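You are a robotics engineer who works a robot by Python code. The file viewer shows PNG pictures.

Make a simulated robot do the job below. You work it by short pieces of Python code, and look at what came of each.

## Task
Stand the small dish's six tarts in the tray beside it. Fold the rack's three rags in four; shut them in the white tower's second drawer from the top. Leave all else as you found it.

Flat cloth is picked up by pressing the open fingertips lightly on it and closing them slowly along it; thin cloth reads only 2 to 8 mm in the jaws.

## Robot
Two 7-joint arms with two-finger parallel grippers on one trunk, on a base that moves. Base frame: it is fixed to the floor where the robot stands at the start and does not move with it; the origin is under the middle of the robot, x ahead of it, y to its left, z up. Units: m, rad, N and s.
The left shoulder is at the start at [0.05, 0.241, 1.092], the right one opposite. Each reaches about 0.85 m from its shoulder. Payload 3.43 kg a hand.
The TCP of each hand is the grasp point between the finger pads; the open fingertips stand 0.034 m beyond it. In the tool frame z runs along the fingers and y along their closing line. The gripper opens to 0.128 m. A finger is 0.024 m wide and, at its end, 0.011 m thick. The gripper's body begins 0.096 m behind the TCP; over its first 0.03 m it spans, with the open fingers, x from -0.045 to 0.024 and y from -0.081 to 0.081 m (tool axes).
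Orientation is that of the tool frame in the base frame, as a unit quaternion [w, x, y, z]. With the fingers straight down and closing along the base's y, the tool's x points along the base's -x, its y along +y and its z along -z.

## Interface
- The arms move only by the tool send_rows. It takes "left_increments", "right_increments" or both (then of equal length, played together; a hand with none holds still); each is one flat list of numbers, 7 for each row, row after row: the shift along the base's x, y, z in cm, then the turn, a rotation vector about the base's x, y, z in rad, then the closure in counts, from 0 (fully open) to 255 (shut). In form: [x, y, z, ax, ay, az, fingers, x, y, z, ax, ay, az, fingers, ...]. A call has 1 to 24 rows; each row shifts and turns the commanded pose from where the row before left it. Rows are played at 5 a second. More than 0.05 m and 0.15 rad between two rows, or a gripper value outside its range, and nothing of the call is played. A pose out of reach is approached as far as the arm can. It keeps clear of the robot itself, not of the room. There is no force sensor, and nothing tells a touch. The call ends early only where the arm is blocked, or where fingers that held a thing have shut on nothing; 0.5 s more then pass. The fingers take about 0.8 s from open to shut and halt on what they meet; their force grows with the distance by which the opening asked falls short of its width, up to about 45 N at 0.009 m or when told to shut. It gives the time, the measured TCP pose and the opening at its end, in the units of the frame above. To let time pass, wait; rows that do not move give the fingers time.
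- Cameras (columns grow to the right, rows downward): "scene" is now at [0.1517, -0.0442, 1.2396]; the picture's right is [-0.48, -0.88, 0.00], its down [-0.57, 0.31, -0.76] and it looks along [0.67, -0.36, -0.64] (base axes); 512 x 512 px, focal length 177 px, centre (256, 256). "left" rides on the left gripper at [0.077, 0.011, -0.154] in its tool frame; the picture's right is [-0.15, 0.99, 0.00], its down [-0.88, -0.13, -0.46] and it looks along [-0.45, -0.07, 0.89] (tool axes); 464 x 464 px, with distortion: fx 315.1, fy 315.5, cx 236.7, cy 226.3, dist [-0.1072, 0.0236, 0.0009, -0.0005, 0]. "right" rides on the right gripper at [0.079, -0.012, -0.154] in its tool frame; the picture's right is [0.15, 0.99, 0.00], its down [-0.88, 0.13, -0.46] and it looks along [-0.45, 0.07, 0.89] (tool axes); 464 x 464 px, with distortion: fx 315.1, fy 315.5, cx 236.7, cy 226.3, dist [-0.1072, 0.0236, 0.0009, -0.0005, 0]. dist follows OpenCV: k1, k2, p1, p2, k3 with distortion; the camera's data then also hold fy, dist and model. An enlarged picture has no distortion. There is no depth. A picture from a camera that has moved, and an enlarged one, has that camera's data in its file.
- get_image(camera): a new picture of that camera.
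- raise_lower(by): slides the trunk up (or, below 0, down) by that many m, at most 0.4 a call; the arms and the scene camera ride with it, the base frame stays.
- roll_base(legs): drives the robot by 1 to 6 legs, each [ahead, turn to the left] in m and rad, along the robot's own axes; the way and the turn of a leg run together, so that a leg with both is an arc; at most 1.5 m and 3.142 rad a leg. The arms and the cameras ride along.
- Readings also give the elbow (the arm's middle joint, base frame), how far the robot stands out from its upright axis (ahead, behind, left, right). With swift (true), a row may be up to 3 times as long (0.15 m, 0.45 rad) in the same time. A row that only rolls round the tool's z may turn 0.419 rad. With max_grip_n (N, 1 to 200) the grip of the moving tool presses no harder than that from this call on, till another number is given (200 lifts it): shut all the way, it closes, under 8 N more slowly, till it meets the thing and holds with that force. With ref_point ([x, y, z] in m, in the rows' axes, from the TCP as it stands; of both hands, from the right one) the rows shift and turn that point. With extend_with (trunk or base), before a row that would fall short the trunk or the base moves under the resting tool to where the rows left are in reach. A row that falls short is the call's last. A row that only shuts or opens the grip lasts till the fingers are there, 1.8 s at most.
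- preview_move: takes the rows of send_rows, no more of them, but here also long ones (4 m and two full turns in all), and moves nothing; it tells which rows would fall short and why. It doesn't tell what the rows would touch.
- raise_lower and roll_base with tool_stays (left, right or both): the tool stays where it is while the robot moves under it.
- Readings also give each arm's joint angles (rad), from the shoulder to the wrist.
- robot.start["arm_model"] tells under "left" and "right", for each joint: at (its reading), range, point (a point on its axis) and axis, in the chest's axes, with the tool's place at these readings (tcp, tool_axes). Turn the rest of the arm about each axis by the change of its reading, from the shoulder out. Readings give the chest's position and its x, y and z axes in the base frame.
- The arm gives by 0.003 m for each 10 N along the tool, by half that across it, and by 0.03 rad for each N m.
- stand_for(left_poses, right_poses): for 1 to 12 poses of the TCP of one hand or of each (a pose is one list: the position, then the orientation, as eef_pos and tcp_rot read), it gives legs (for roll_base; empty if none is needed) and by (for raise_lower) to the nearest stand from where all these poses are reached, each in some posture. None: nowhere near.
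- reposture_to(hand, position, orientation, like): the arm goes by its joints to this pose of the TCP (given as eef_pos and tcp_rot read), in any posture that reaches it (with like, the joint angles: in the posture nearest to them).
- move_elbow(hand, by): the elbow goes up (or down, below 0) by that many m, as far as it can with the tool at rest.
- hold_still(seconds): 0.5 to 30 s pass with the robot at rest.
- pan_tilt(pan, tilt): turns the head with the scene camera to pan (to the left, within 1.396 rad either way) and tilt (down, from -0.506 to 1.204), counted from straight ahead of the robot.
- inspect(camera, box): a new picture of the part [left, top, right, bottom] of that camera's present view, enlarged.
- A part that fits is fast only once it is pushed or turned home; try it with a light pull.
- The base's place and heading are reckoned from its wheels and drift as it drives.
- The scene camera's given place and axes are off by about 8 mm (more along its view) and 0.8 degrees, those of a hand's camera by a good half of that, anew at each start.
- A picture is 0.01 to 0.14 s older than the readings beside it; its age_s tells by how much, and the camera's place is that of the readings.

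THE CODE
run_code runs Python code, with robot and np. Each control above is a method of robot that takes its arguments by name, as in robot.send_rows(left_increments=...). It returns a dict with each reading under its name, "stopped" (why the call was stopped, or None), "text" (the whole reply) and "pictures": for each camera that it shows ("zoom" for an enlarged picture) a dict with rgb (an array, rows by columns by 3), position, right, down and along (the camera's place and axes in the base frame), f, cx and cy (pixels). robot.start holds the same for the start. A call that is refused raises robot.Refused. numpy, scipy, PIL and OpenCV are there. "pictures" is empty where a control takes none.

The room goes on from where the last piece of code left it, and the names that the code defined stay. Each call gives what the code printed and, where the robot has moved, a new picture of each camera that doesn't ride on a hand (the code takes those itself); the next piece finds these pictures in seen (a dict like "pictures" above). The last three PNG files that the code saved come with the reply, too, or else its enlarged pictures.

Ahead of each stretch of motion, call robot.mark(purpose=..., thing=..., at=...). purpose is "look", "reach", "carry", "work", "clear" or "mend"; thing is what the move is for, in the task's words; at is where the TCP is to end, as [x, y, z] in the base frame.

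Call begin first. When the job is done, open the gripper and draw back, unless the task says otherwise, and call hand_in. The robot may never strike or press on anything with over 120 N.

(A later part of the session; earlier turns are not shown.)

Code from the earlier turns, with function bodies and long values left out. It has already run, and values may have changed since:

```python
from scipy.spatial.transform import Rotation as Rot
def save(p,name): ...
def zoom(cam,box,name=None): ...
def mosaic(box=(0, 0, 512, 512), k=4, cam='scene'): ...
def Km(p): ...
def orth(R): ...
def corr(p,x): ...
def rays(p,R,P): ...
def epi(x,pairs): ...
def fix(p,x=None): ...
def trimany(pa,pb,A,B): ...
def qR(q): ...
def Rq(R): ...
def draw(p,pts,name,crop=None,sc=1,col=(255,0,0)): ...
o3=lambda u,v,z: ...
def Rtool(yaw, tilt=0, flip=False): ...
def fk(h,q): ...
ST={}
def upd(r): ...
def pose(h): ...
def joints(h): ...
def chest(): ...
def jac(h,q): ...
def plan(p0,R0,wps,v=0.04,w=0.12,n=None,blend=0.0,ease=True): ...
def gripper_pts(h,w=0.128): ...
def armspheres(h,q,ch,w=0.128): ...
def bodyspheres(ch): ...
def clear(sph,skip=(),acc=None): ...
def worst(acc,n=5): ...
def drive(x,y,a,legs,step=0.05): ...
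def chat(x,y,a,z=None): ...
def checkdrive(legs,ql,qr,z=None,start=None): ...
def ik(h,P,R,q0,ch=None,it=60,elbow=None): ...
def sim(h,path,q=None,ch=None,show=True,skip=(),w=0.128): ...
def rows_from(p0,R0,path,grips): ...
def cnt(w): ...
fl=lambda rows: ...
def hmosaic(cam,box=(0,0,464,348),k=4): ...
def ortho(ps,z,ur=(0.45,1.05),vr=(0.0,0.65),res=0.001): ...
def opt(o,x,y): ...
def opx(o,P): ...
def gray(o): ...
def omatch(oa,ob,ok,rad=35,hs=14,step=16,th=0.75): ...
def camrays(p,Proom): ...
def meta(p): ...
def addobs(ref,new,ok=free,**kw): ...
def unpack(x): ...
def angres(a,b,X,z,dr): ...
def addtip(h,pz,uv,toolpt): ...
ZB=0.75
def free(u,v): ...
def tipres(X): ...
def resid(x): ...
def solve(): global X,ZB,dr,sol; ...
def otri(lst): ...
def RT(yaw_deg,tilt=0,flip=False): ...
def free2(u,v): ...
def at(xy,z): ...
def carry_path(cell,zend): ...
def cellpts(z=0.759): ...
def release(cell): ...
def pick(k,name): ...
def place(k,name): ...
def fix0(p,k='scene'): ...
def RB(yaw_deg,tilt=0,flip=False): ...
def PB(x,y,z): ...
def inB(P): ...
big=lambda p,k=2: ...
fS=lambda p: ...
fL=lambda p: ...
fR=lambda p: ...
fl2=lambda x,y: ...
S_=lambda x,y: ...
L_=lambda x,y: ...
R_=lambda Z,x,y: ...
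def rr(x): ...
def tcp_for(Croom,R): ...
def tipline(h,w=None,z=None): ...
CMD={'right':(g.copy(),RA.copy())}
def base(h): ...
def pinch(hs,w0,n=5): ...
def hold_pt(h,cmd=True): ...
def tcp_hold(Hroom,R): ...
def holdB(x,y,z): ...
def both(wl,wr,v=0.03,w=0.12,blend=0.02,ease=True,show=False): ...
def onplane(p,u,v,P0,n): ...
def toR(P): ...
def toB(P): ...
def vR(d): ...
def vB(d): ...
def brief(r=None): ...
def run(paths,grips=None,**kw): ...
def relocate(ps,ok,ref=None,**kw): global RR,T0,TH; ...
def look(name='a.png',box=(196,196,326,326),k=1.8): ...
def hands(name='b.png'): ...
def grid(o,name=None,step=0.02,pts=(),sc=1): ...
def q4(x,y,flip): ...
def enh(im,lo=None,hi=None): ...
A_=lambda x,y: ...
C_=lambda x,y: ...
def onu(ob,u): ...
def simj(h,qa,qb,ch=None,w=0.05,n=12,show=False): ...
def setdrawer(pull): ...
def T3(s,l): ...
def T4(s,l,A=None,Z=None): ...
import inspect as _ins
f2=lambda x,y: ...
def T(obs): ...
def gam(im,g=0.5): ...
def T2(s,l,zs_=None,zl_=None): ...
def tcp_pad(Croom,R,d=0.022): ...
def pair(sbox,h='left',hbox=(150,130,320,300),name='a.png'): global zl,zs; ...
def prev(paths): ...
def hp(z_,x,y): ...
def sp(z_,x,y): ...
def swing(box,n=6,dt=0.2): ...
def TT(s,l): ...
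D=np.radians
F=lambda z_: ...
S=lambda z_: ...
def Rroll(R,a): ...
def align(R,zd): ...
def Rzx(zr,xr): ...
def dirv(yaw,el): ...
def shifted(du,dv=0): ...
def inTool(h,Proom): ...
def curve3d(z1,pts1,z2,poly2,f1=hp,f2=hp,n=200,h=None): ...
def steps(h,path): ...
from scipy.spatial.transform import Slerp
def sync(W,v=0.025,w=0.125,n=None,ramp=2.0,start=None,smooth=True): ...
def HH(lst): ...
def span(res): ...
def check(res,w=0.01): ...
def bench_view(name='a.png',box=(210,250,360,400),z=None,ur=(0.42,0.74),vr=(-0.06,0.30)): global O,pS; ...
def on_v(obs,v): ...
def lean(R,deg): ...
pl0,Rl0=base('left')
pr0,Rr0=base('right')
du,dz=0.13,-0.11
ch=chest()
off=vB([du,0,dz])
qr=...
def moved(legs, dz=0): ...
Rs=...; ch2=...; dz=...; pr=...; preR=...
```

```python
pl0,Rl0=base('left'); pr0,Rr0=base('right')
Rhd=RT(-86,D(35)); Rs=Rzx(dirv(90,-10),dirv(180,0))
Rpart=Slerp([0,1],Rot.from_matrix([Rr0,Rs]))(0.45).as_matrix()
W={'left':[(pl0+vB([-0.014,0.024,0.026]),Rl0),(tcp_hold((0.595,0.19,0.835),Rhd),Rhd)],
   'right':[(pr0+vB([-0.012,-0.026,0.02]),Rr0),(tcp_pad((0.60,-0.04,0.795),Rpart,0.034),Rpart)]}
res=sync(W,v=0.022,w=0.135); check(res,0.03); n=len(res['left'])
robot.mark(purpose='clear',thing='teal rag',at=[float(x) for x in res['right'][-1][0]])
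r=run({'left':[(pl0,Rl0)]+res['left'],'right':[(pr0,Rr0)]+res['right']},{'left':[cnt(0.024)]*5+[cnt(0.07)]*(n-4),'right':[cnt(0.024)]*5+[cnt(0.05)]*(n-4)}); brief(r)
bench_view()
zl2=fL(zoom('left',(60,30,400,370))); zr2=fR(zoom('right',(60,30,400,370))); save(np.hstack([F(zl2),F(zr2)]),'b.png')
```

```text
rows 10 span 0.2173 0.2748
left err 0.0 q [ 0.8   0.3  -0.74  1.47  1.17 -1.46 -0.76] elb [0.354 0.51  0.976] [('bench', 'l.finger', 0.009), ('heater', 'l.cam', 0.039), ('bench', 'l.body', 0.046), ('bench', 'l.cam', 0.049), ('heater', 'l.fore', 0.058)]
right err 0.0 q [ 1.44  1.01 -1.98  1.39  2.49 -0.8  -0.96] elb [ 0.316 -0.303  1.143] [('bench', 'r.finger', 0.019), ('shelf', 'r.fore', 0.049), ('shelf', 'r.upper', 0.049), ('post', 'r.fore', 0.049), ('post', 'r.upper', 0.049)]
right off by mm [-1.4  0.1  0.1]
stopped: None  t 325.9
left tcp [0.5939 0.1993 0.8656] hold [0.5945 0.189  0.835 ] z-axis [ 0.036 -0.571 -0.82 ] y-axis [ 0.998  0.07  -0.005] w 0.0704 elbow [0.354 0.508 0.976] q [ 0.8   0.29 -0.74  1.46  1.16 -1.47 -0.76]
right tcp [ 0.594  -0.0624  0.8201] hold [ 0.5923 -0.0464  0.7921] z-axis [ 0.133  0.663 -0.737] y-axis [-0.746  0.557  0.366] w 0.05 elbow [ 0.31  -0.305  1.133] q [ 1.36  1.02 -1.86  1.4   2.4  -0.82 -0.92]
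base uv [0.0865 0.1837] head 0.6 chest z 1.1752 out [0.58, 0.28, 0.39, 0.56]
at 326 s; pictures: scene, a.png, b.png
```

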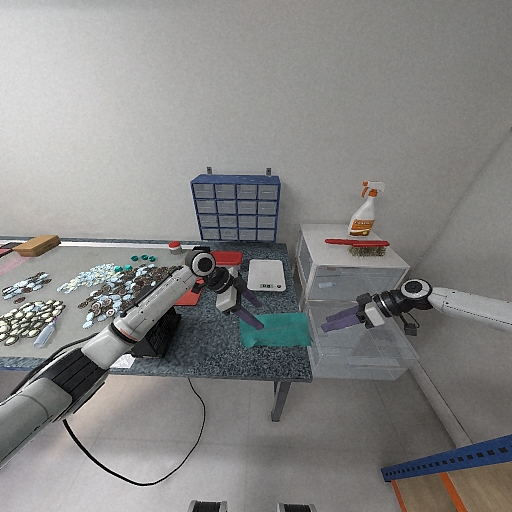

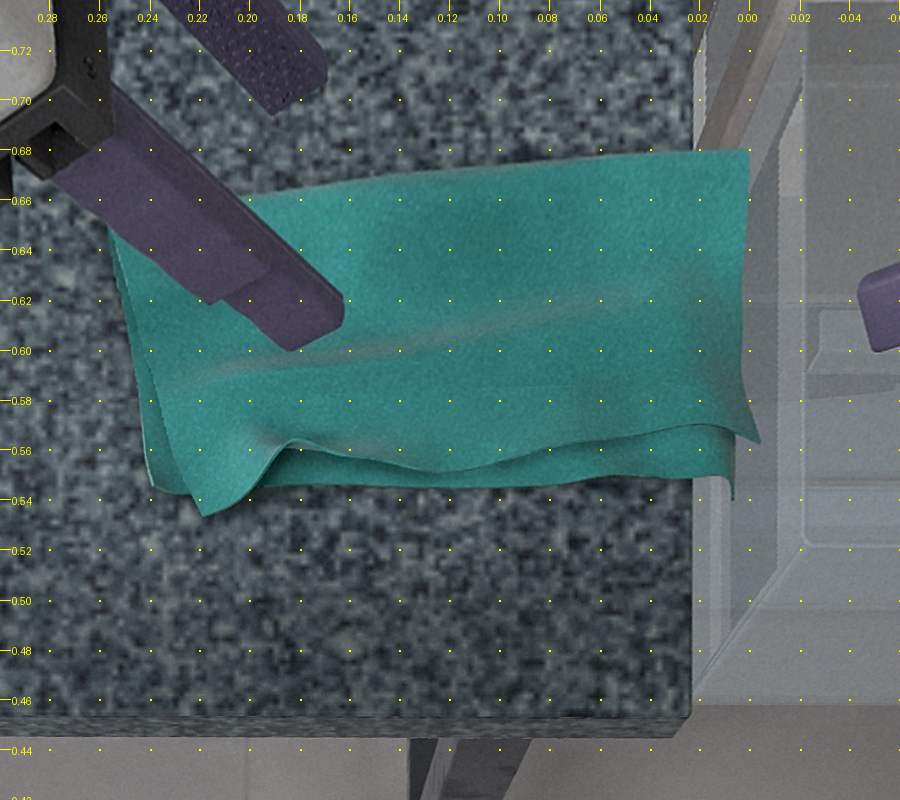

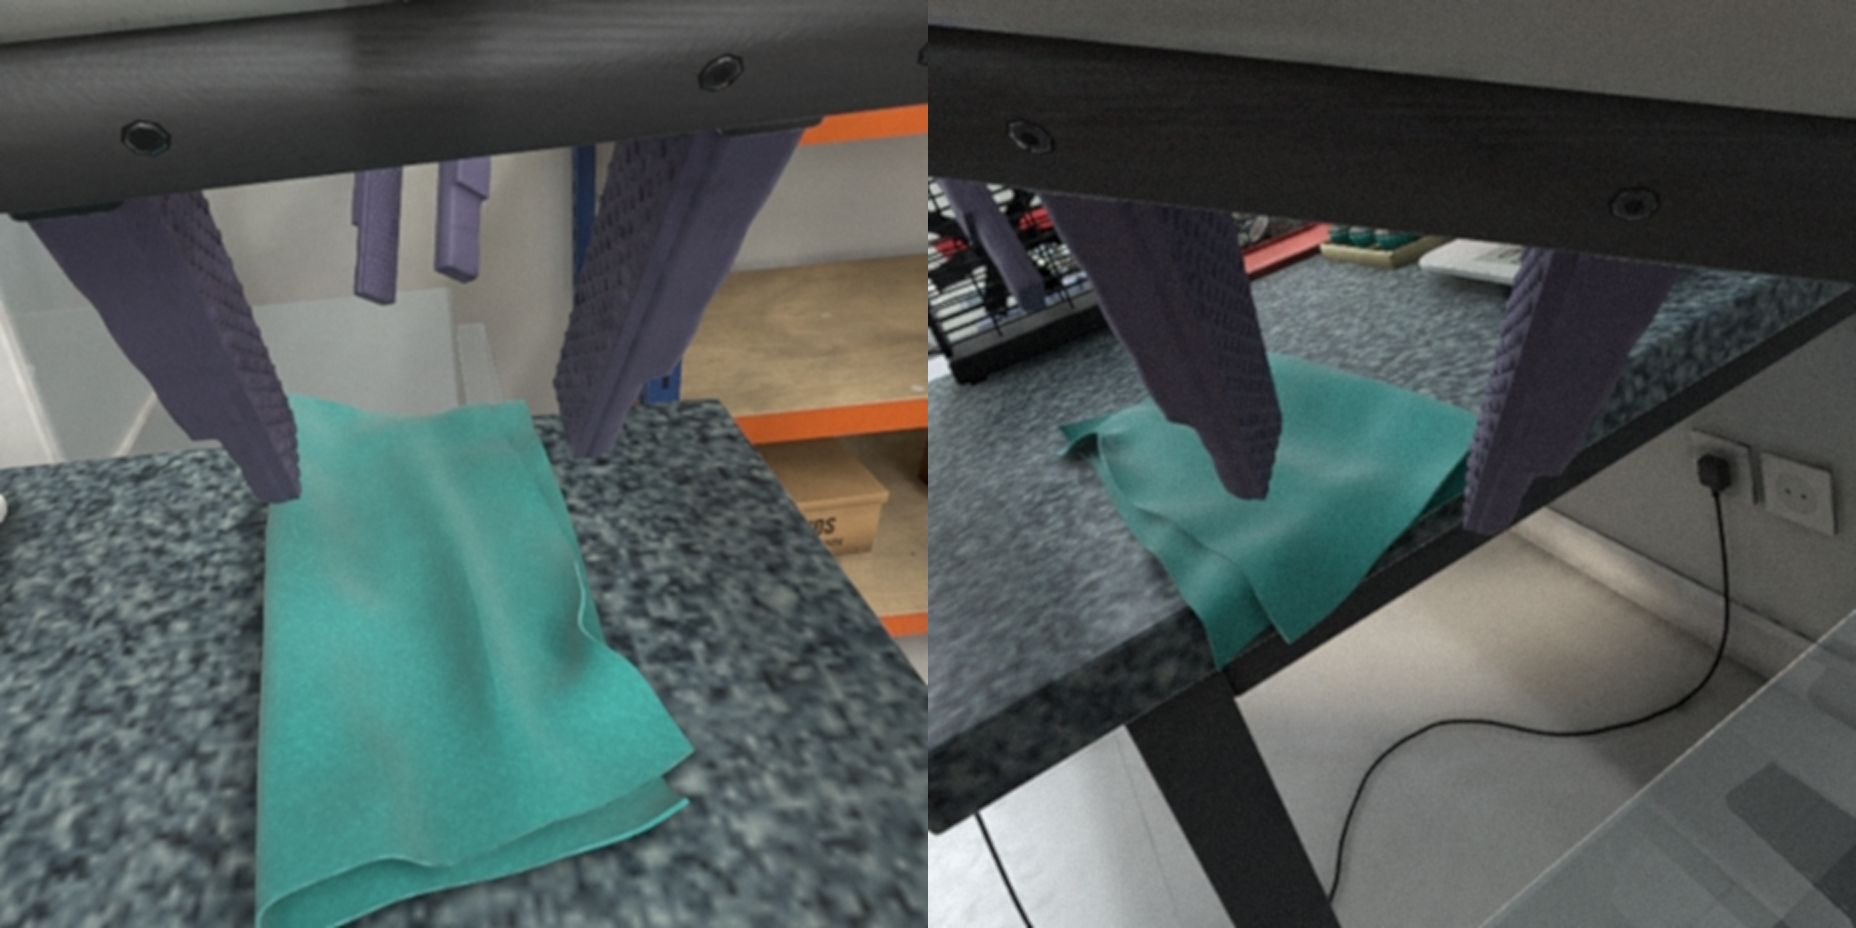

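```python
checkdrive([[0.09,0.35]],joints('left'),joints('right'))
Rs=Rzx(dirv(90,-10),dirv(180,0))
robot.mark(purpose='reach',thing='teal rag',at=[float(x) for x in tcp_pad((0.612,0.02,0.753),Rs,0.034)])
r=upd(robot.roll_base(legs=[[0.09,0.35]],tool_stays='both')); CMD.clear(); brief(r)
for h in ('left','right'):
    acc={}; clear(armspheres(h,joints(h),chest(),0.06),acc=acc); print(h,worst(acc))
pS=fS(mosaic(box=(240,260,400,420),k=5)); save(pS,'b.png')
O=ortho(pS,ZB+0.002,ur=(0.42,0.74),vr=(-0.06,0.30),res=0.0004); grid(O,'a.png')
```

```text
end [0.1745 0.2003] 20.648543897642924 [('scale', 'r.finger', -0.004), ('heater', 'l.cam', 0.009), ('bench', 'r.finger', 0.015), ('heater', 'l.body', 0.024), ('heater', 'l.wrist', 0.031)]
stopped: None  t 329.9
left tcp [0.5952 0.2009 0.8656] hold [0.596  0.1905 0.835 ] z-axis [ 0.043 -0.572 -0.819] y-axis [0.997 0.075 0.   ] w 0.0704 elbow [0.356 0.51  0.97 ] q [ 0.81 -0.02 -0.96  1.46  1.1  -1.48 -0.74]
right tcp [ 0.5949 -0.0619  0.82  ] hold [ 0.5931 -0.0458  0.7921] z-axis [ 0.132  0.664 -0.736] y-axis [-0.747  0.554  0.367] w 0.05 elbow [ 0.35  -0.31   1.184] q [ 1.31  1.84 -2.02  1.91  2.42 -0.65 -1.1 ]
base uv [0.1675 0.2041] head 20.6 chest z 1.1759 out [0.49, 0.28, 0.3, 0.6]
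left [('heater', 'l.fore', 0.055), ('bench', 'l.finger', 0.085), ('heater', 'l.upper', 0.087), ('heater', 'l.cam', 0.104), ('leg', 'l.finger', 0.145)]
right [('post', 'r.fore', 0.056), ('post', 'r.upper', 0.056), ('shelf', 'r.fore', 0.063), ('shelf', 'r.upper', 0.063), ('bench', 'r.finger', 0.074)]
at 330 s; pictures: scene, b.png, a.png
```

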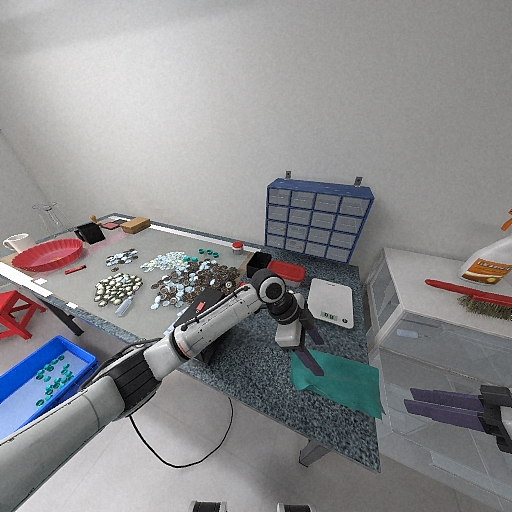

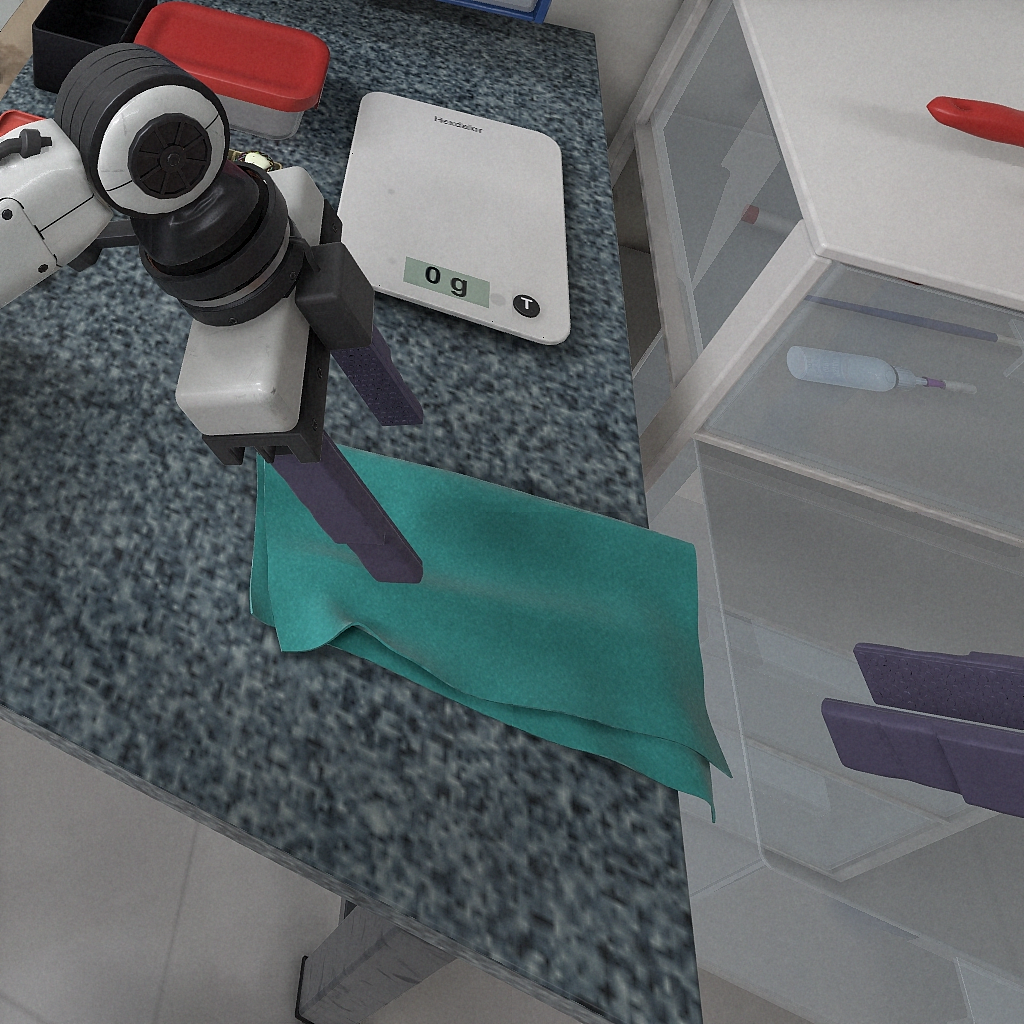

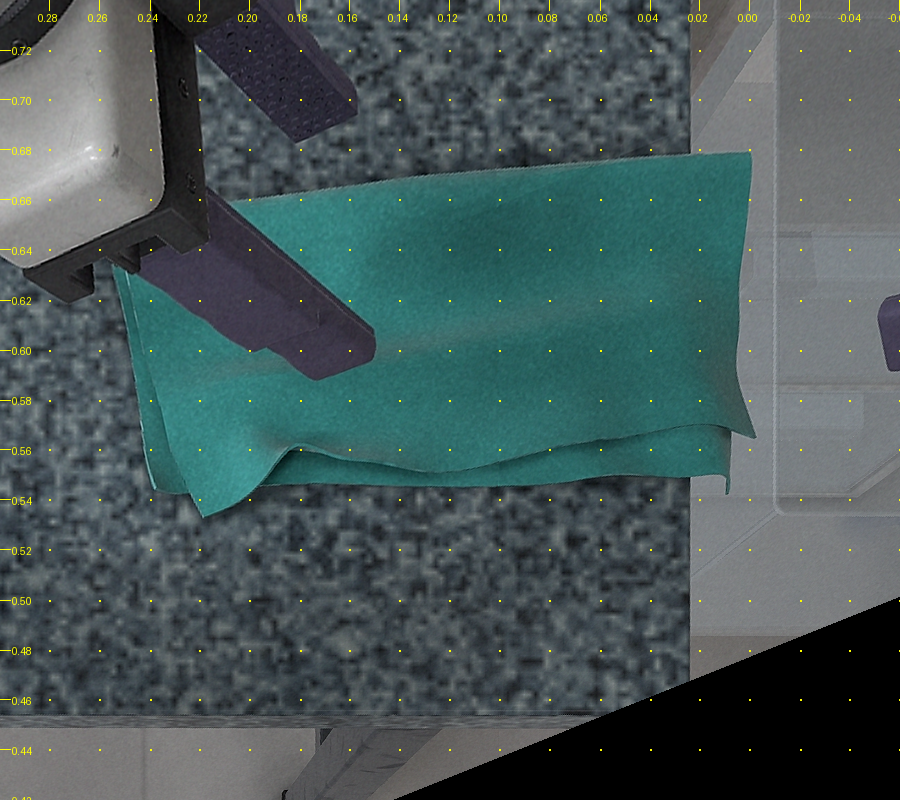

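```python
Rhd=RT(-86,D(35)); Rs=Rzx(dirv(90,-10),dirv(180,0))
preR=tcp_pad((0.617,-0.015,0.753),Rs,0.034)
W={'left':[(tcp_hold((0.607,0.158,0.775),Rhd),Rhd),(tcp_hold((0.607,0.156,0.757),Rhd),Rhd)],
   'right':[(preR+vB([-0.002,-0.008,0.008]),Slerp([0,1],Rot.from_matrix([base('right')[1],Rs]))(0.85).as_matrix()),(preR,Rs)]}
res=sync(W,v=0.02,w=0.135); check(res,0.05); prev(res)
```

```text
rows 10 span 0.174 0.2379
left err 0.0 q [ 0.74 -0.12 -1.04  1.21  1.04 -1.3  -0.89] elb [0.352 0.474 0.958] [('bench', 'l.finger', 0.006), ('heater', 'l.fore', 0.05), ('leg', 'l.finger', 0.067), ('heater', 'l.upper', 0.084), ('bench', 'l.cam', 0.1)]
right err 0.1697 q [ 1.82  1.84 -2.55  1.65  2.84 -1.06 -0.64] elb [ 0.349 -0.309  1.143] [('post', 'r.fore', 0.056), ('post', 'r.upper', 0.056), ('shelf', 'r.fore', 0.058), ('shelf', 'r.upper', 0.058), ('bench', 'r.finger', 0.067)]
right hand would fall short: row 7, 8, 9 (row 7: joint 1, 2, 3 at its end (1 is at the shoulder); short by 0.008 m and 0.122 rad; another posture of the arm reaches the last pose; with extend_with the robot looks for a place from which the rows are in reach)
at 330 s; pictures: scene
```

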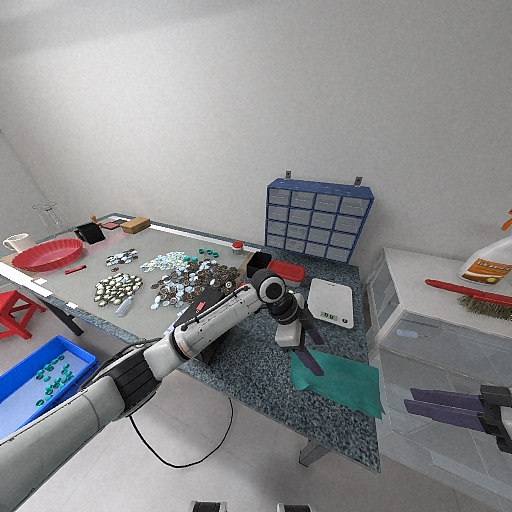

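```python
q=joints('right'); P0,R0=pose('right')
for e in (1.05,1.0,0.95,0.9):
    o=ik('right',P0,R0,q,elbow=e,it=200); acc={}; clear(armspheres('right',o[0],chest(),0.05),acc=acc)
    print(e,o[0].round(2),toR(o[2][4]).round(3),worst(acc,2))
    for yaw in (90,80):
        Rs=Rzx(dirv(yaw,-10),dirv(yaw+90,0)); preR=tcp_pad((0.617,-0.015,0.753),Rs,0.034)
        pr=plan(P0,R0,[(preR,Rs)]); print('   ',yaw,end=' '); sim('right',pr,q=o[0],show=False,w=0.05)
```

```text
1.05 [ 0.47  1.81 -1.35  1.91  2.84 -0.55 -1.43] [ 0.453 -0.284  1.152] [('post', 'r.fore', 0.074), ('post', 'r.upper', 0.074)]
    90 right err 0.1697 q [ 1.82  1.84 -2.55  1.65  2.84 -1.06 -0.64] elb [ 0.349 -0.309  1.143] [('post', 'r.fore', 0.057), ('post', 'r.upper', 0.057), ('shelf', 'r.fore', 0.058), ('shelf', 'r.upper', 0.058), ('bench', 'r.finger', 0.064)]
    80 right err 0.1583 q [ 1.84  1.97 -2.55  1.72  2.84 -0.97 -0.6 ] elb [ 0.31 -0.31  1.13] [('post', 'r.fore', 0.055), ('post', 'r.upper', 0.055), ('shelf', 'r.fore', 0.056), ('shelf', 'r.upper', 0.056), ('bench', 'r.finger', 0.064)]
1.0 [ 0.47  1.81 -1.35  1.91  2.84 -0.55 -1.43] [ 0.453 -0.284  1.152] [('post', 'r.fore', 0.074), ('post', 'r.upper', 0.074)]
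    90 right err 0.1697 q [ 1.82  1.84 -2.55  1.65  2.84 -1.06 -0.64] elb [ 0.349 -0.309  1.143] [('post', 'r.fore', 0.057), ('post', 'r.upper', 0.057), ('shelf', 'r.fore', 0.058), ('shelf', 'r.upper', 0.058), ('bench', 'r.finger', 0.064)]
    80 right err 0.1583 q [ 1.84  1.97 -2.55  1.72  2.84 -0.97 -0.6 ] elb [ 0.31 -0.31  1.13] [('post', 'r.fore', 0.055), ('post', 'r.upper', 0.055), ('shelf', 'r.fore', 0.056), ('shelf', 'r.upper', 0.056), ('bench', 'r.finger', 0.064)]
0.95 [ 0.47  1.81 -1.35  1.91  2.84 -0.55 -1.43] [ 0.453 -0.284  1.152] [('post', 'r.fore', 0.074), ('post', 'r.upper', 0.074)]
    90 right err 0.1697 q [ 1.82  1.84 -2.55  1.65  2.84 -1.06 -0.64] elb [ 0.349 -0.309  1.143] [('post', 'r.fore', 0.057), ('post', 'r.upper', 0.057), ('shelf', 'r.fore', 0.058), ('shelf', 'r.upper', 0.058), ('bench', 'r.finger', 0.064)]
    80 right err 0.1583 q [ 1.84  1.97 -2.55  1.72  2.84 -0.97 -0.6 ] elb [ 0.31 -0.31  1.13] [('post', 'r.fore', 0.055), ('post', 'r.upper', 0.055), ('shelf', 'r.fore', 0.056), ('shelf', 'r.upper', 0.056), ('bench', 'r.finger', 0.064)]
0.9 [ 0.47  1.81 -1.35  1.91  2.84 -0.55 -1.43] [ 0.453 -0.284  1.152] [('post', 'r.fore', 0.074), ('post', 'r.upper', 0.074)]
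    90 right err 0.1697 q [ 1.82  1.84 -2.55  1.65  2.84 -1.06 -0.64] elb [ 0.349 -0.309  1.143] [('post', 'r.fore', 0.057), ('post', 'r.upper', 0.057), ('shelf', 'r.fore', 0.058), ('shelf', 'r.upper', 0.058), ('bench', 'r.finger', 0.064)]
    80 right err 0.1583 q [ 1.84  1.97 -2.55  1.72  2.84 -0.97 -0.6 ] elb [ 0.31 -0.31  1.13] [('post', 'r.fore', 0.055), ('post', 'r.upper', 0.055), ('shelf', 'r.fore', 0.056), ('shelf', 'r.upper', 0.056), ('bench', 'r.finger', 0.064)]
at 330 s; pictures: none, as the robot has not moved
```

```python
rng=np.random.default_rng(0); LIM=np.array(robot.start['arm_model']['right']['range'])
def allik(h,P,R,n=80,ch=None):
    out=[]; L=np.array(robot.start['arm_model'][h]['range'])
    for i in range(n):
        o=ik(h,P,R,rng.uniform(L[:,0]+.1,L[:,1]-.1),ch=ch,it=100)
        if o[1]<1e-4 and all(np.abs(o[0]-x).max()>0.25 for x in out): out.append(o[0])
    return sorted(out,key=lambda x:(x[5]>0,x[2]))
for yaw,pit in [(90,-10),(80,-10),(90,-20)]:
    Rs=Rzx(dirv(yaw,pit),dirv(yaw+90,0)); preR=tcp_pad((0.617,-0.015,0.753),Rs,0.034); print(yaw,pit)
    for s in allik('right',preR,Rs): print('  ',s.round(2))
```

```text
90 -10
   [ 0.97  1.07 -2.5   0.93 -2.42 -1.6  -1.26]
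   [ 0.61  1.17 -1.79  0.93 -2.8  -1.5  -1.09]
   [-0.12  0.96 -0.31  0.93  2.62 -1.54 -0.68]
   [-0.15  0.84 -0.03  0.93  2.38 -1.62 -0.58]
   [-0.1   0.63  0.37  0.93  1.96 -1.8  -0.46]
   [ 0.01  0.47  0.7   0.93  1.59 -1.99 -0.41]
   [ 0.99  1.06 -2.54  0.93  0.75  1.61  1.87]
   [ 0.8   1.14 -2.15  0.93  0.51  1.54  1.97]
   [ 0.64  1.17 -1.84  0.93  0.36  1.51  2.04]
   [ 0.21  1.15 -1.1   0.93  0.    1.48  2.21]
   [-0.02  1.06 -0.63  0.93 -0.28  1.49  2.35]
   [-0.13  0.94 -0.26  0.93 -0.56  1.55  2.48]
   [ 0.01  0.47  0.7   0.93 -1.55  1.99  2.73]
80 -10
   [ 1.    1.15 -2.54  1.13 -2.29 -1.49 -1.36]
   [ 0.81  1.22 -2.2   1.13 -2.47 -1.41 -1.28]
   [ 0.44  1.27 -1.65  1.13 -2.69 -1.34 -1.17]
   [ 0.16  1.26 -1.25  1.13 -2.84 -1.31 -1.09]
   [-0.35  1.02 -0.25  1.13  2.84 -1.31 -0.75]
   [-0.3   0.58  0.44  1.13  2.07 -1.6  -0.4 ]
   [-0.08  0.32  0.87  1.13  1.56 -1.93 -0.32]
   [ 1.    1.15 -2.55  1.13  0.85  1.49  1.78]
   [ 0.83  1.22 -2.23  1.13  0.69  1.42  1.85]
   [ 0.39  1.27 -1.57  1.13  0.43  1.34  1.98]
   [ 0.05  1.24 -1.08  1.13  0.23  1.3   2.09]
   [-0.28  1.11 -0.47  1.13 -0.12  1.29  2.29]
   [-0.34  0.67  0.31  1.13 -0.91  1.52  2.69]
   [-0.03  0.29  0.96  1.13 -1.67  1.99  2.82]
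   [2.95 1.97 2.48 1.13 0.01 1.29 2.22]
90 -20
   [ 1.22  1.23 -2.55  1.19 -2.64 -1.3  -1.2 ]
   [ 0.94  1.31 -2.11  1.19 -2.84 -1.25 -1.08]
   [-0.22  1.17 -0.4   1.19  2.73 -1.27 -0.67]
   [-0.31  0.92  0.05  1.19  2.31 -1.42 -0.46]
   [-0.19  0.6   0.48  1.19  1.81 -1.72 -0.3 ]
   [-0.06  0.44  0.71  1.19  1.52 -1.93 -0.28]
   [ 1.22  0.52  2.54  1.19 -1.48 -1.96 -1.53]
   [ 1.22  1.23 -2.55  1.19  0.5   1.3   1.95]
   [ 0.93  1.31 -2.1   1.19  0.3   1.25  2.06]
   [ 0.55  1.33 -1.58  1.19  0.12  1.23  2.16]
   [ 0.08  1.3  -0.94  1.19 -0.11  1.23  2.3 ]
   [-0.1   1.24 -0.66  1.19 -0.24  1.24  2.38]
   [-0.22  1.17 -0.41  1.19 -0.41  1.27  2.47]
   [-0.31  0.95  0.01  1.19 -0.79  1.4   2.67]
   [-0.24  0.69  0.36  1.19 -1.19  1.63  2.81]
   [-0.13  0.51  0.6   1.19 -1.48  1.83  2.86]
   [1.22 0.52 2.55 1.19 1.66 1.95 1.61]
at 330 s; pictures: none, as the robot has not moved
```

```python
Rs=Rzx(dirv(88,-10),dirv(178,0)); preR=tcp_pad((0.617,-0.03,0.76),Rs,0.034)
o=ik('right',preR,Rs,np.array([-0.15,0.86,-0.05,0.93,2.42,-1.6,-0.58])); qT=o[0]; print(qT.round(2),toR(o[2][3]).round(3))
simj('right',joints('right'),qT,show=True,w=0.05)
```

```text
[-0.21  0.88 -0.02  0.95  2.44 -1.6  -0.59] [ 0.368 -0.233  0.977]
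0.0 [ 0.595 -0.062  0.82 ] [ 0.35  -0.31   1.184]
0.09 [ 0.617 -0.063  0.823] [ 0.379 -0.304  1.185]
0.18 [ 0.636 -0.054  0.826] [ 0.405 -0.297  1.179]
0.27 [ 0.652 -0.039  0.827] [ 0.427 -0.288  1.166]
0.36 [ 0.664 -0.021  0.827] [ 0.445 -0.278  1.148]
0.45 [ 0.671 -0.005  0.825] [ 0.455 -0.269  1.124]
0.55 [0.675 0.007 0.821] [ 0.459 -0.26   1.098]
0.64 [0.674 0.012 0.816] [ 0.455 -0.253  1.071]
0.73 [0.669 0.009 0.807] [ 0.444 -0.246  1.043]
0.82 [ 0.659 -0.005  0.796] [ 0.425 -0.241  1.017]
0.91 [ 0.642 -0.03   0.782] [ 0.4   -0.236  0.995]
1.0 [ 0.616 -0.063  0.766] [ 0.368 -0.233  0.977]
right joint path [('bench', 'r.finger', 0.01), ('tower', 'r.body', 0.043), ('tophandle', 'r.wrist', 0.048), ('tophandle', 'r.body', 0.049), ('dfront', 'r.body', 0.05)]
at 330 s; pictures: none, as the robot has not moved
```

```python
Rs1=Rzx(dirv(84,-14),dirv(174,0)); preR=tcp_pad((0.605,-0.055,0.775),Rs1,0.034)
o=ik('right',preR,Rs1,np.array([-0.22,0.92,-0.02,1.05,2.45,-1.5,-0.58])); qT=o[0]; print(qT.round(2),toR(o[2][3]).round(3))
simj('right',joints('right'),qT,show=False,w=0.05)
robot.mark(purpose='reach',thing='teal rag',at=[float(x) for x in tcp_pad((0.617,0.02,0.753),Rs,0.034)])
r=upd(robot.reposture_to(hand='right',position=[float(x) for x in preR],orientation=[float(x) for x in Rq(Rs1)],like=[float(x) for x in qT])); CMD.pop('right',None); brief(r)
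Rs=Rzx(dirv(90,-10),dirv(180,0)); preR=tcp_pad((0.617,-0.015,0.753),Rs,0.034)
W={'left':[(tcp_hold((0.607,0.158,0.775),Rhd),Rhd),(tcp_hold((0.607,0.156,0.757),Rhd),Rhd)],'right':[(preR+vB([-0.002,-0.008,0.003]),Rs),(preR,Rs)]}
res=sync(W,v=0.02,w=0.135); check(res,0.05); prev(res)
```

```text
[-0.48  0.96  0.11  1.15  2.54 -1.46 -0.57] [ 0.335 -0.265  1.011]
right joint path [('bench', 'r.finger', 0.013), ('post', 'r.fore', 0.056), ('post', 'r.upper', 0.056), ('shelf', 'r.fore', 0.063), ('shelf', 'r.upper', 0.063)]
stopped: None  t 334.0
left tcp [0.5952 0.201  0.8656] hold [0.596  0.1906 0.835 ] z-axis [ 0.043 -0.572 -0.819] y-axis [0.997 0.075 0.   ] w 0.0704 elbow [0.356 0.51  0.97 ] q [ 0.81 -0.02 -0.96  1.46  1.1  -1.48 -0.74]
right tcp [ 0.601  -0.0883  0.7831] hold [ 0.5951 -0.0574  0.7757] z-axis [ 0.099  0.966 -0.24 ] y-axis [0.022 0.239 0.971] w 0.05 elbow [ 0.332 -0.26   1.003] q [-0.47  0.93  0.16  1.14  2.49 -1.49 -0.55]
base uv [0.1675 0.2041] head 20.6 chest z 1.1756 out [0.49, 0.28, 0.3, 0.68]
rows 6 span 0.174 0.2481
left err 0.0 q [ 0.75 -0.12 -1.04  1.21  1.04 -1.3  -0.88] elb [0.352 0.474 0.958] [('bench', 'l.finger', 0.006), ('heater', 'l.fore', 0.049), ('leg', 'l.finger', 0.067), ('heater', 'l.upper', 0.084), ('bench', 'l.cam', 0.1)]
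right err 0.0 q [-0.15  0.85 -0.05  0.93  2.39 -1.61 -0.59] elb [ 0.375 -0.224  0.969] [('bench', 'r.finger', 0.044), ('dfront', 'r.body', 0.045), ('dhandle', 'r.body', 0.058), ('dleft', 'r.finger', 0.06), ('dfront', 'r.finger', 0.068)]
every row is in reach
at 334 s; pictures: scene
```

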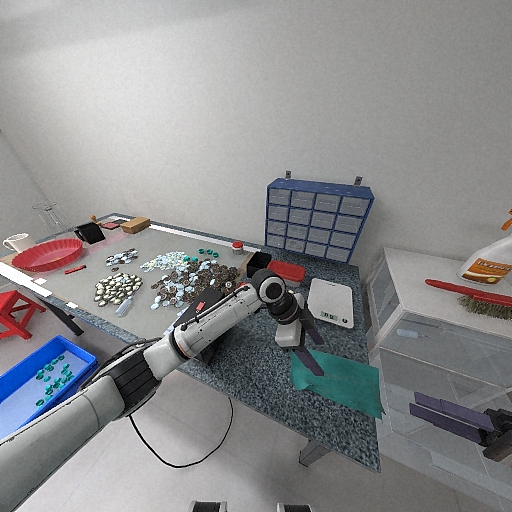

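```python
r=run(res); brief(r)
pair((295,325,425,455),'right',(110,100,350,340))
zl2=fL(zoom('left',(100,60,380,340))); save(F(zl2),'b.png')
```

```text
stopped: None  t 335.8
left tcp [0.6061 0.1662 0.7872] hold [0.6069 0.1558 0.7566] z-axis [ 0.043 -0.572 -0.819] y-axis [0.997 0.075 0.   ] w 0.0704 elbow [0.351 0.474 0.957] q [ 0.74 -0.12 -1.04  1.21  1.03 -1.3  -0.88]
right tcp [ 0.6166 -0.0479  0.7588] hold [ 0.6078 -0.0173  0.7533] z-axis [ 0.006  0.984 -0.177] y-axis [0.002 0.177 0.984] w 0.05 elbow [ 0.372 -0.224  0.969] q [-0.16  0.84 -0.03  0.95  2.39 -1.6  -0.58]
base uv [0.1674 0.2042] head 20.6 chest z 1.1756 out [0.48, 0.28, 0.3, 0.66]
at 336 s; pictures: scene, a.png, b.png
```

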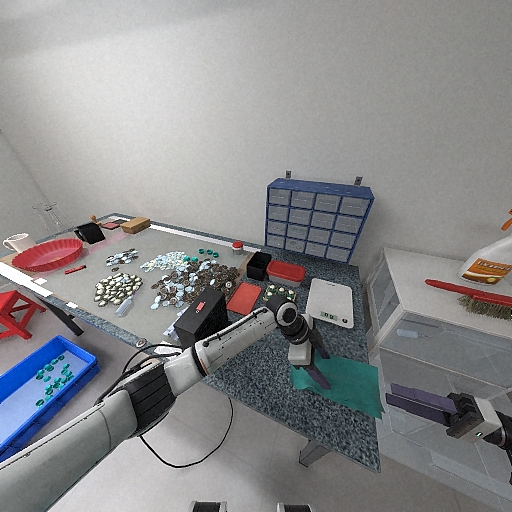

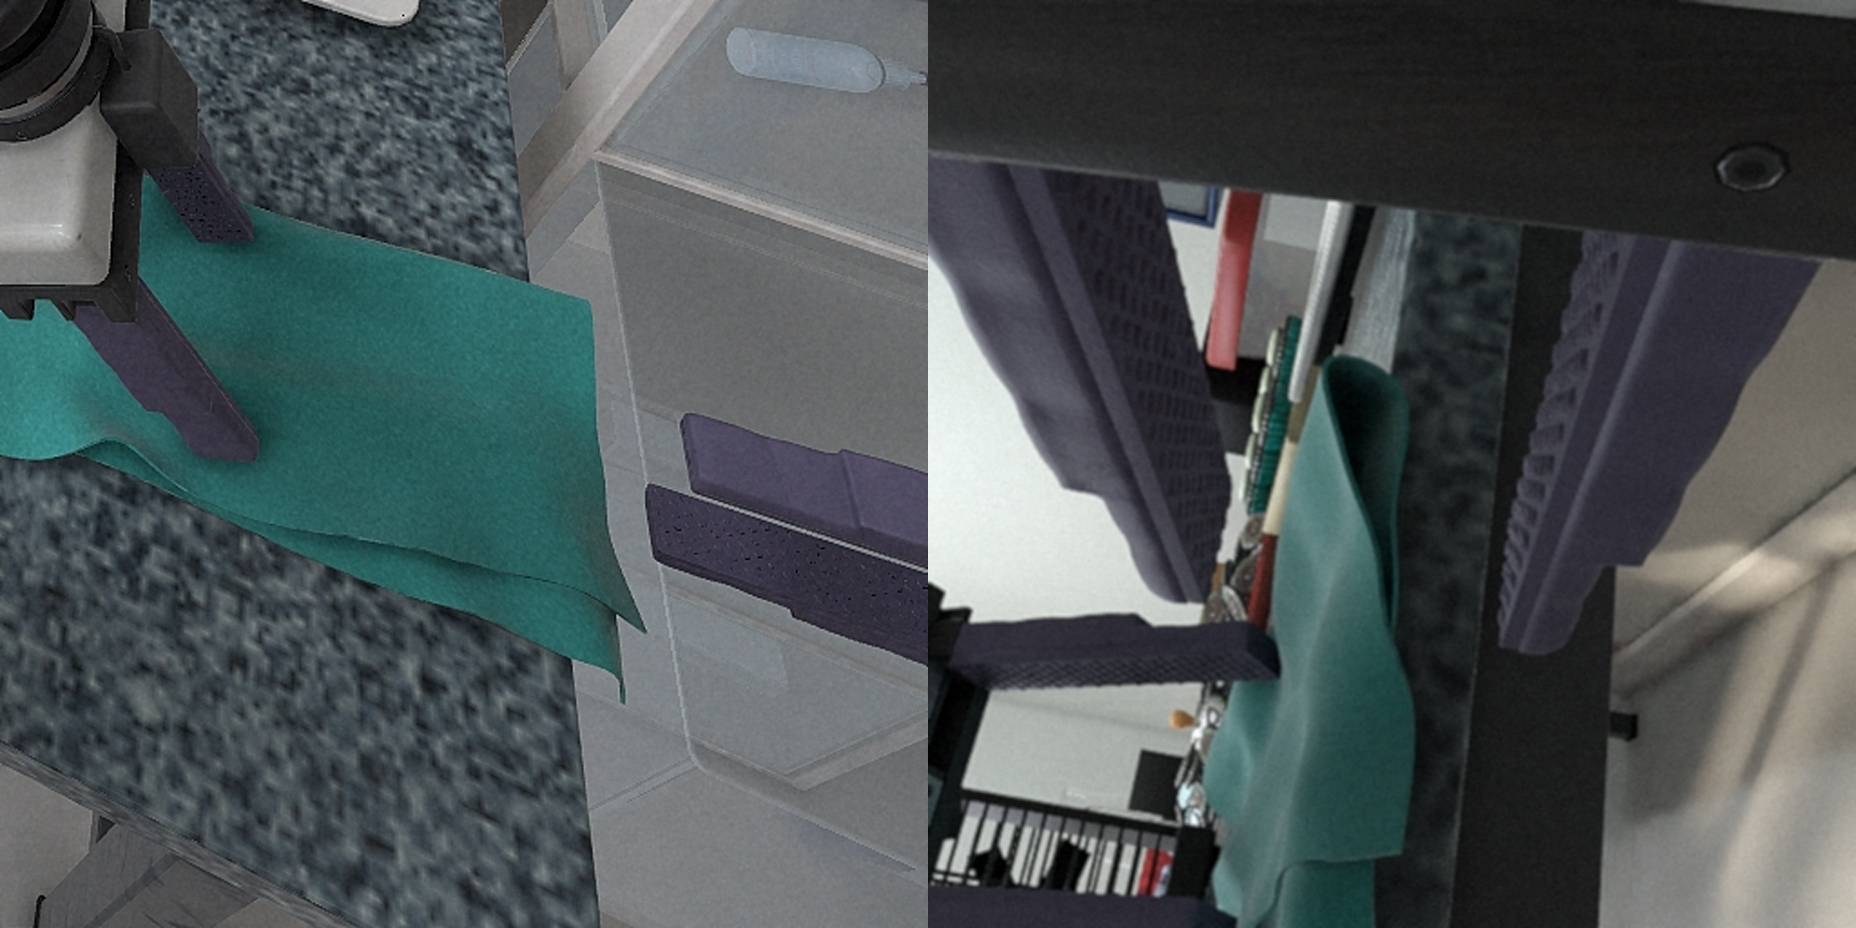

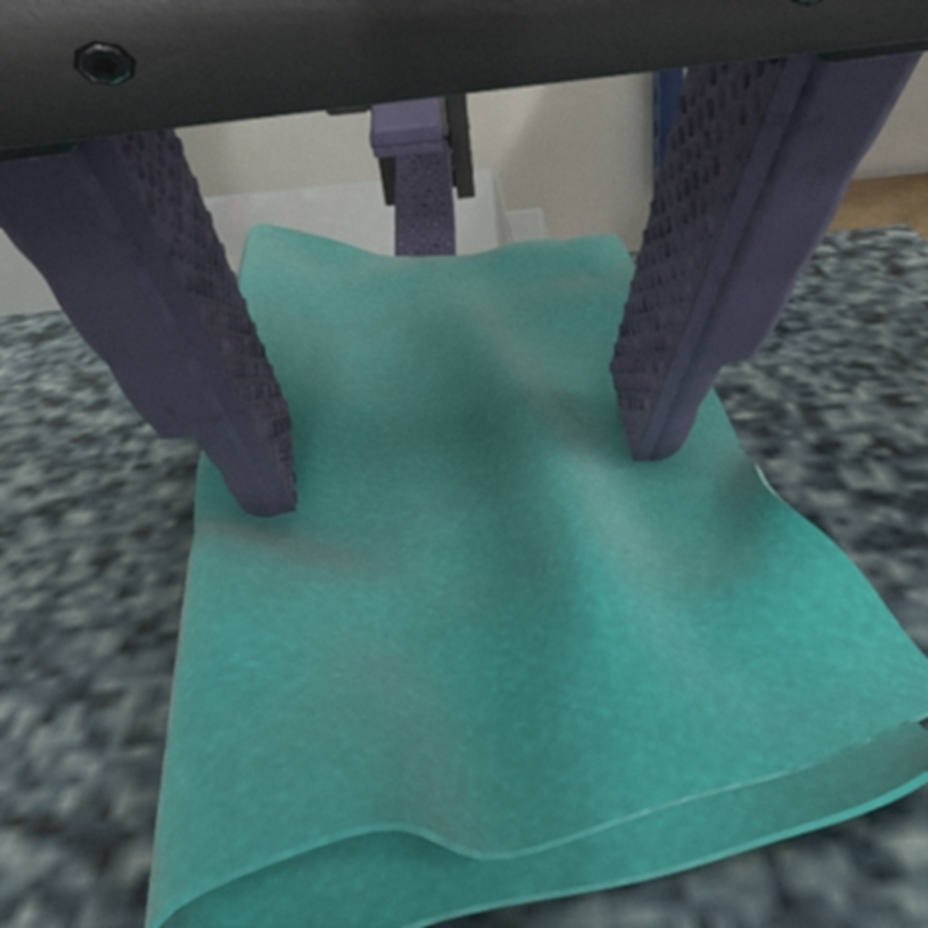

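```python
g=tcp_pad((0.618,0.0205,0.7515),Rs,0.034)
pr=plan(*base('right'),[(g,Rs)],v=0.013)
r=run({'right':pr+[(g,Rs)]},{'right':[cnt(0.046)]*(len(pr)-1)+[cnt(0.036),255]},max_grip_n=14); brief(r)
pair((295,325,425,455),'right',(130,110,330,310))
```

```text
stopped: None  t 339.3
left tcp [0.6062 0.1662 0.7875] hold [0.607  0.1558 0.7569] z-axis [ 0.043 -0.572 -0.819] y-axis [0.997 0.075 0.   ] w 0.0704 elbow [0.351 0.474 0.957] q [ 0.74 -0.12 -1.04  1.21  1.03 -1.3  -0.87]
right tcp [ 0.6187 -0.0129  0.7581] hold [0.6098 0.0177 0.7527] z-axis [ 0.003  0.984 -0.176] y-axis [0.002 0.176 0.984] w 0.0027 elbow [ 0.366 -0.22   0.961] q [-0.18  0.81 -0.03  1.06  2.36 -1.51 -0.53]
base uv [0.1675 0.2041] head 20.6 chest z 1.1756 out [0.48, 0.28, 0.3, 0.62]
at 339 s; pictures: scene, a.png
```

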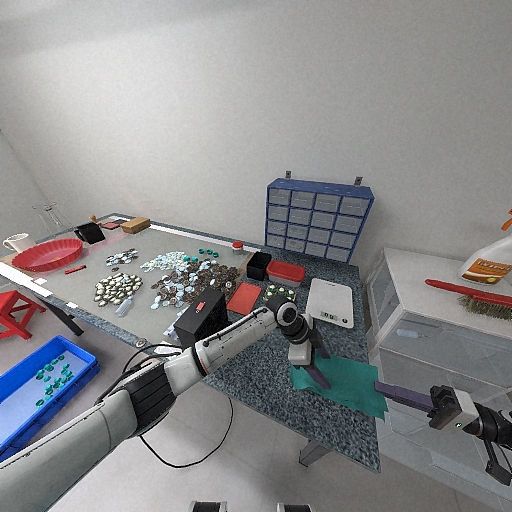

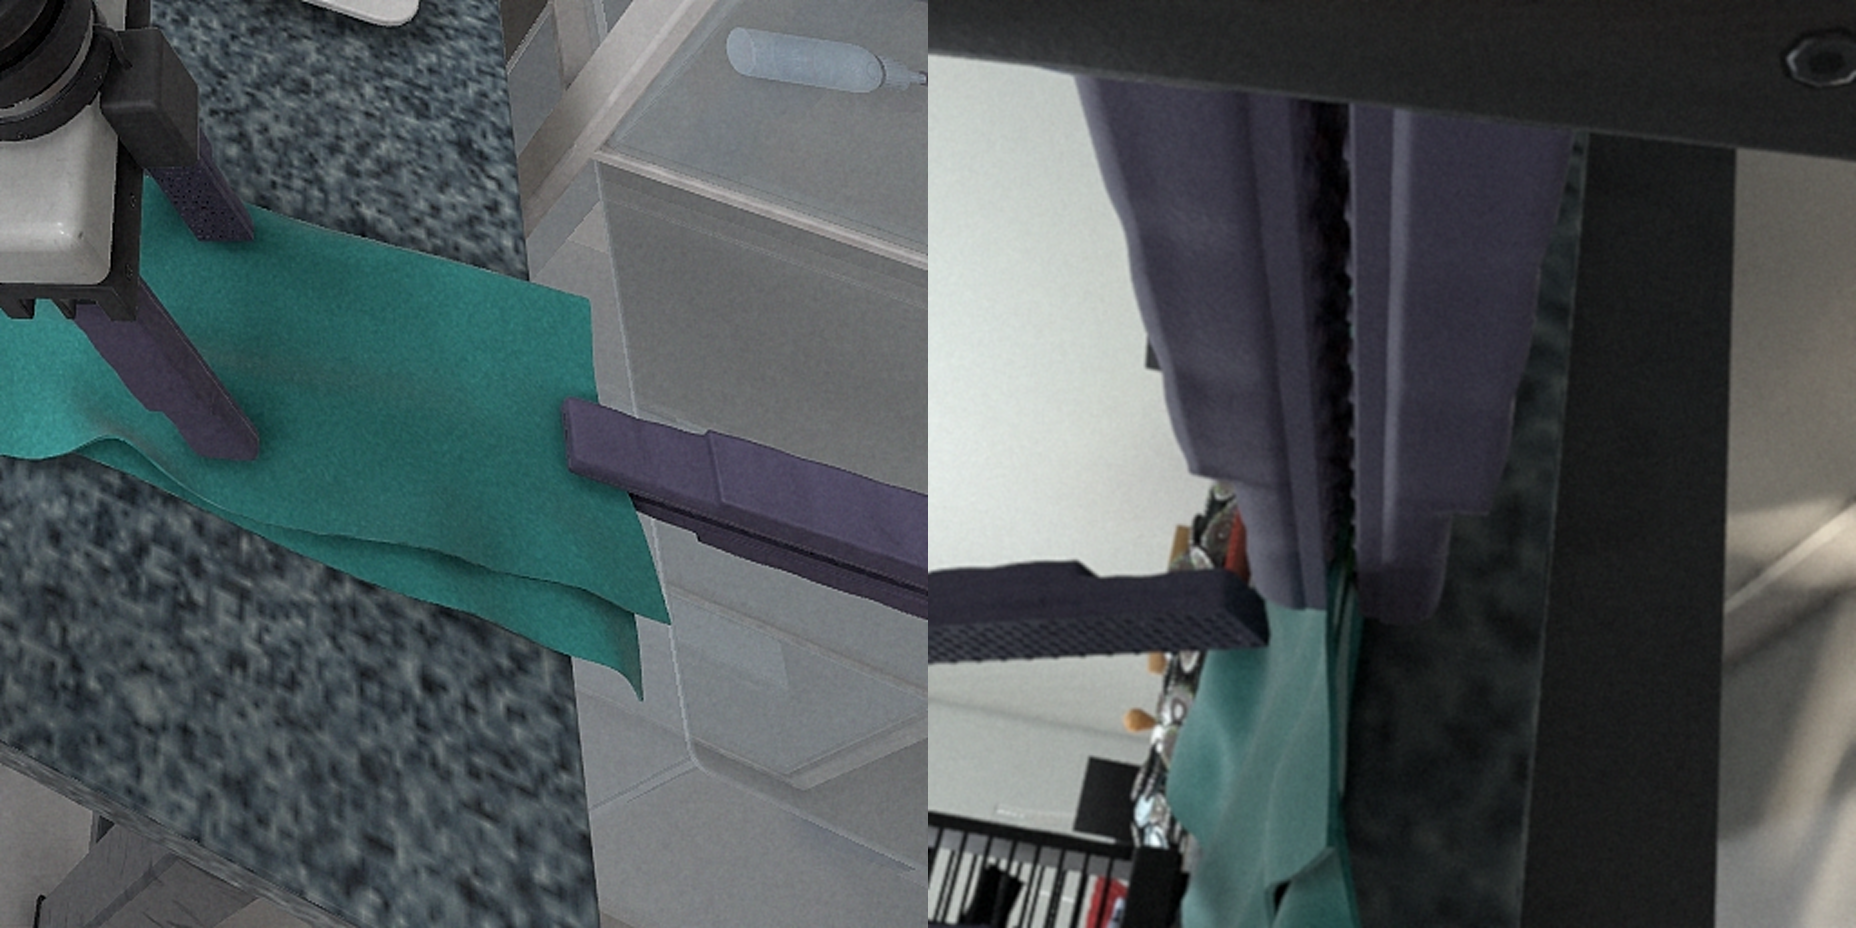

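```python
def Rp(pitch,yaw=92): # fingers toward +v, pitched down; camera toward the robot
    return Rzx(dirv(yaw,pitch),dirv(yaw+90,0))
def TP(u,v,z,pitch,yaw=92): R=Rp(pitch,yaw); return (tcp_pad((u,v,z),R,0.034),R)
W={'right':[TP(0.618,0.023,0.774,-18,90.5),TP(0.616,0.045,0.811,-40),TP(0.614,0.082,0.841,-62),TP(0.612,0.112,0.852,-76)]}
res=sync(W,v=0.018,w=0.12); check(res); prev(res)
robot.mark(purpose='work',thing='teal rag',at=[float(x) for x in TP(0.603,0.228,0.772,-110)[0]])
r=run(res); brief(r)
pair((285,315,415,445),'right',(110,40,390,320))
zl2=fL(zoom('left',(60,40,420,400))); save(F(zl2),'b.png')
```

```text
right err 0.0 q [-0.84  2.16  0.45  2.17  1.76 -0.74  1.2 ] elb [ 0.529 -0.188  1.282] [('bench', 'r.finger', 0.007), ('dfront', 'r.body', 0.051), ('dhandle', 'r.body', 0.069), ('leg', 'r.finger', 0.072), ('post', 'r.fore', 0.073)]
every row is in reach
stopped: None  t 342.4
left tcp [0.6062 0.166  0.7876] hold [0.607  0.1556 0.757 ] z-axis [ 0.046 -0.572 -0.819] y-axis [0.997 0.077 0.003] w 0.0704 elbow [0.352 0.474 0.957] q [ 0.74 -0.12 -1.04  1.22  1.03 -1.3  -0.87]
right tcp [0.6126 0.1043 0.885 ] hold [0.6034 0.1116 0.8549] z-axis [-0.006  0.243 -0.97 ] y-axis [-0.032  0.969  0.243] w 0.0029 elbow [ 0.53  -0.187  1.283] q [-0.84  2.16  0.44  2.17  1.76 -0.74  1.2 ]
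base uv [0.1675 0.2041] head 20.6 chest z 1.175 out [0.48, 0.28, 0.3, 0.57]
at 342 s; pictures: scene, a.png, b.png
```

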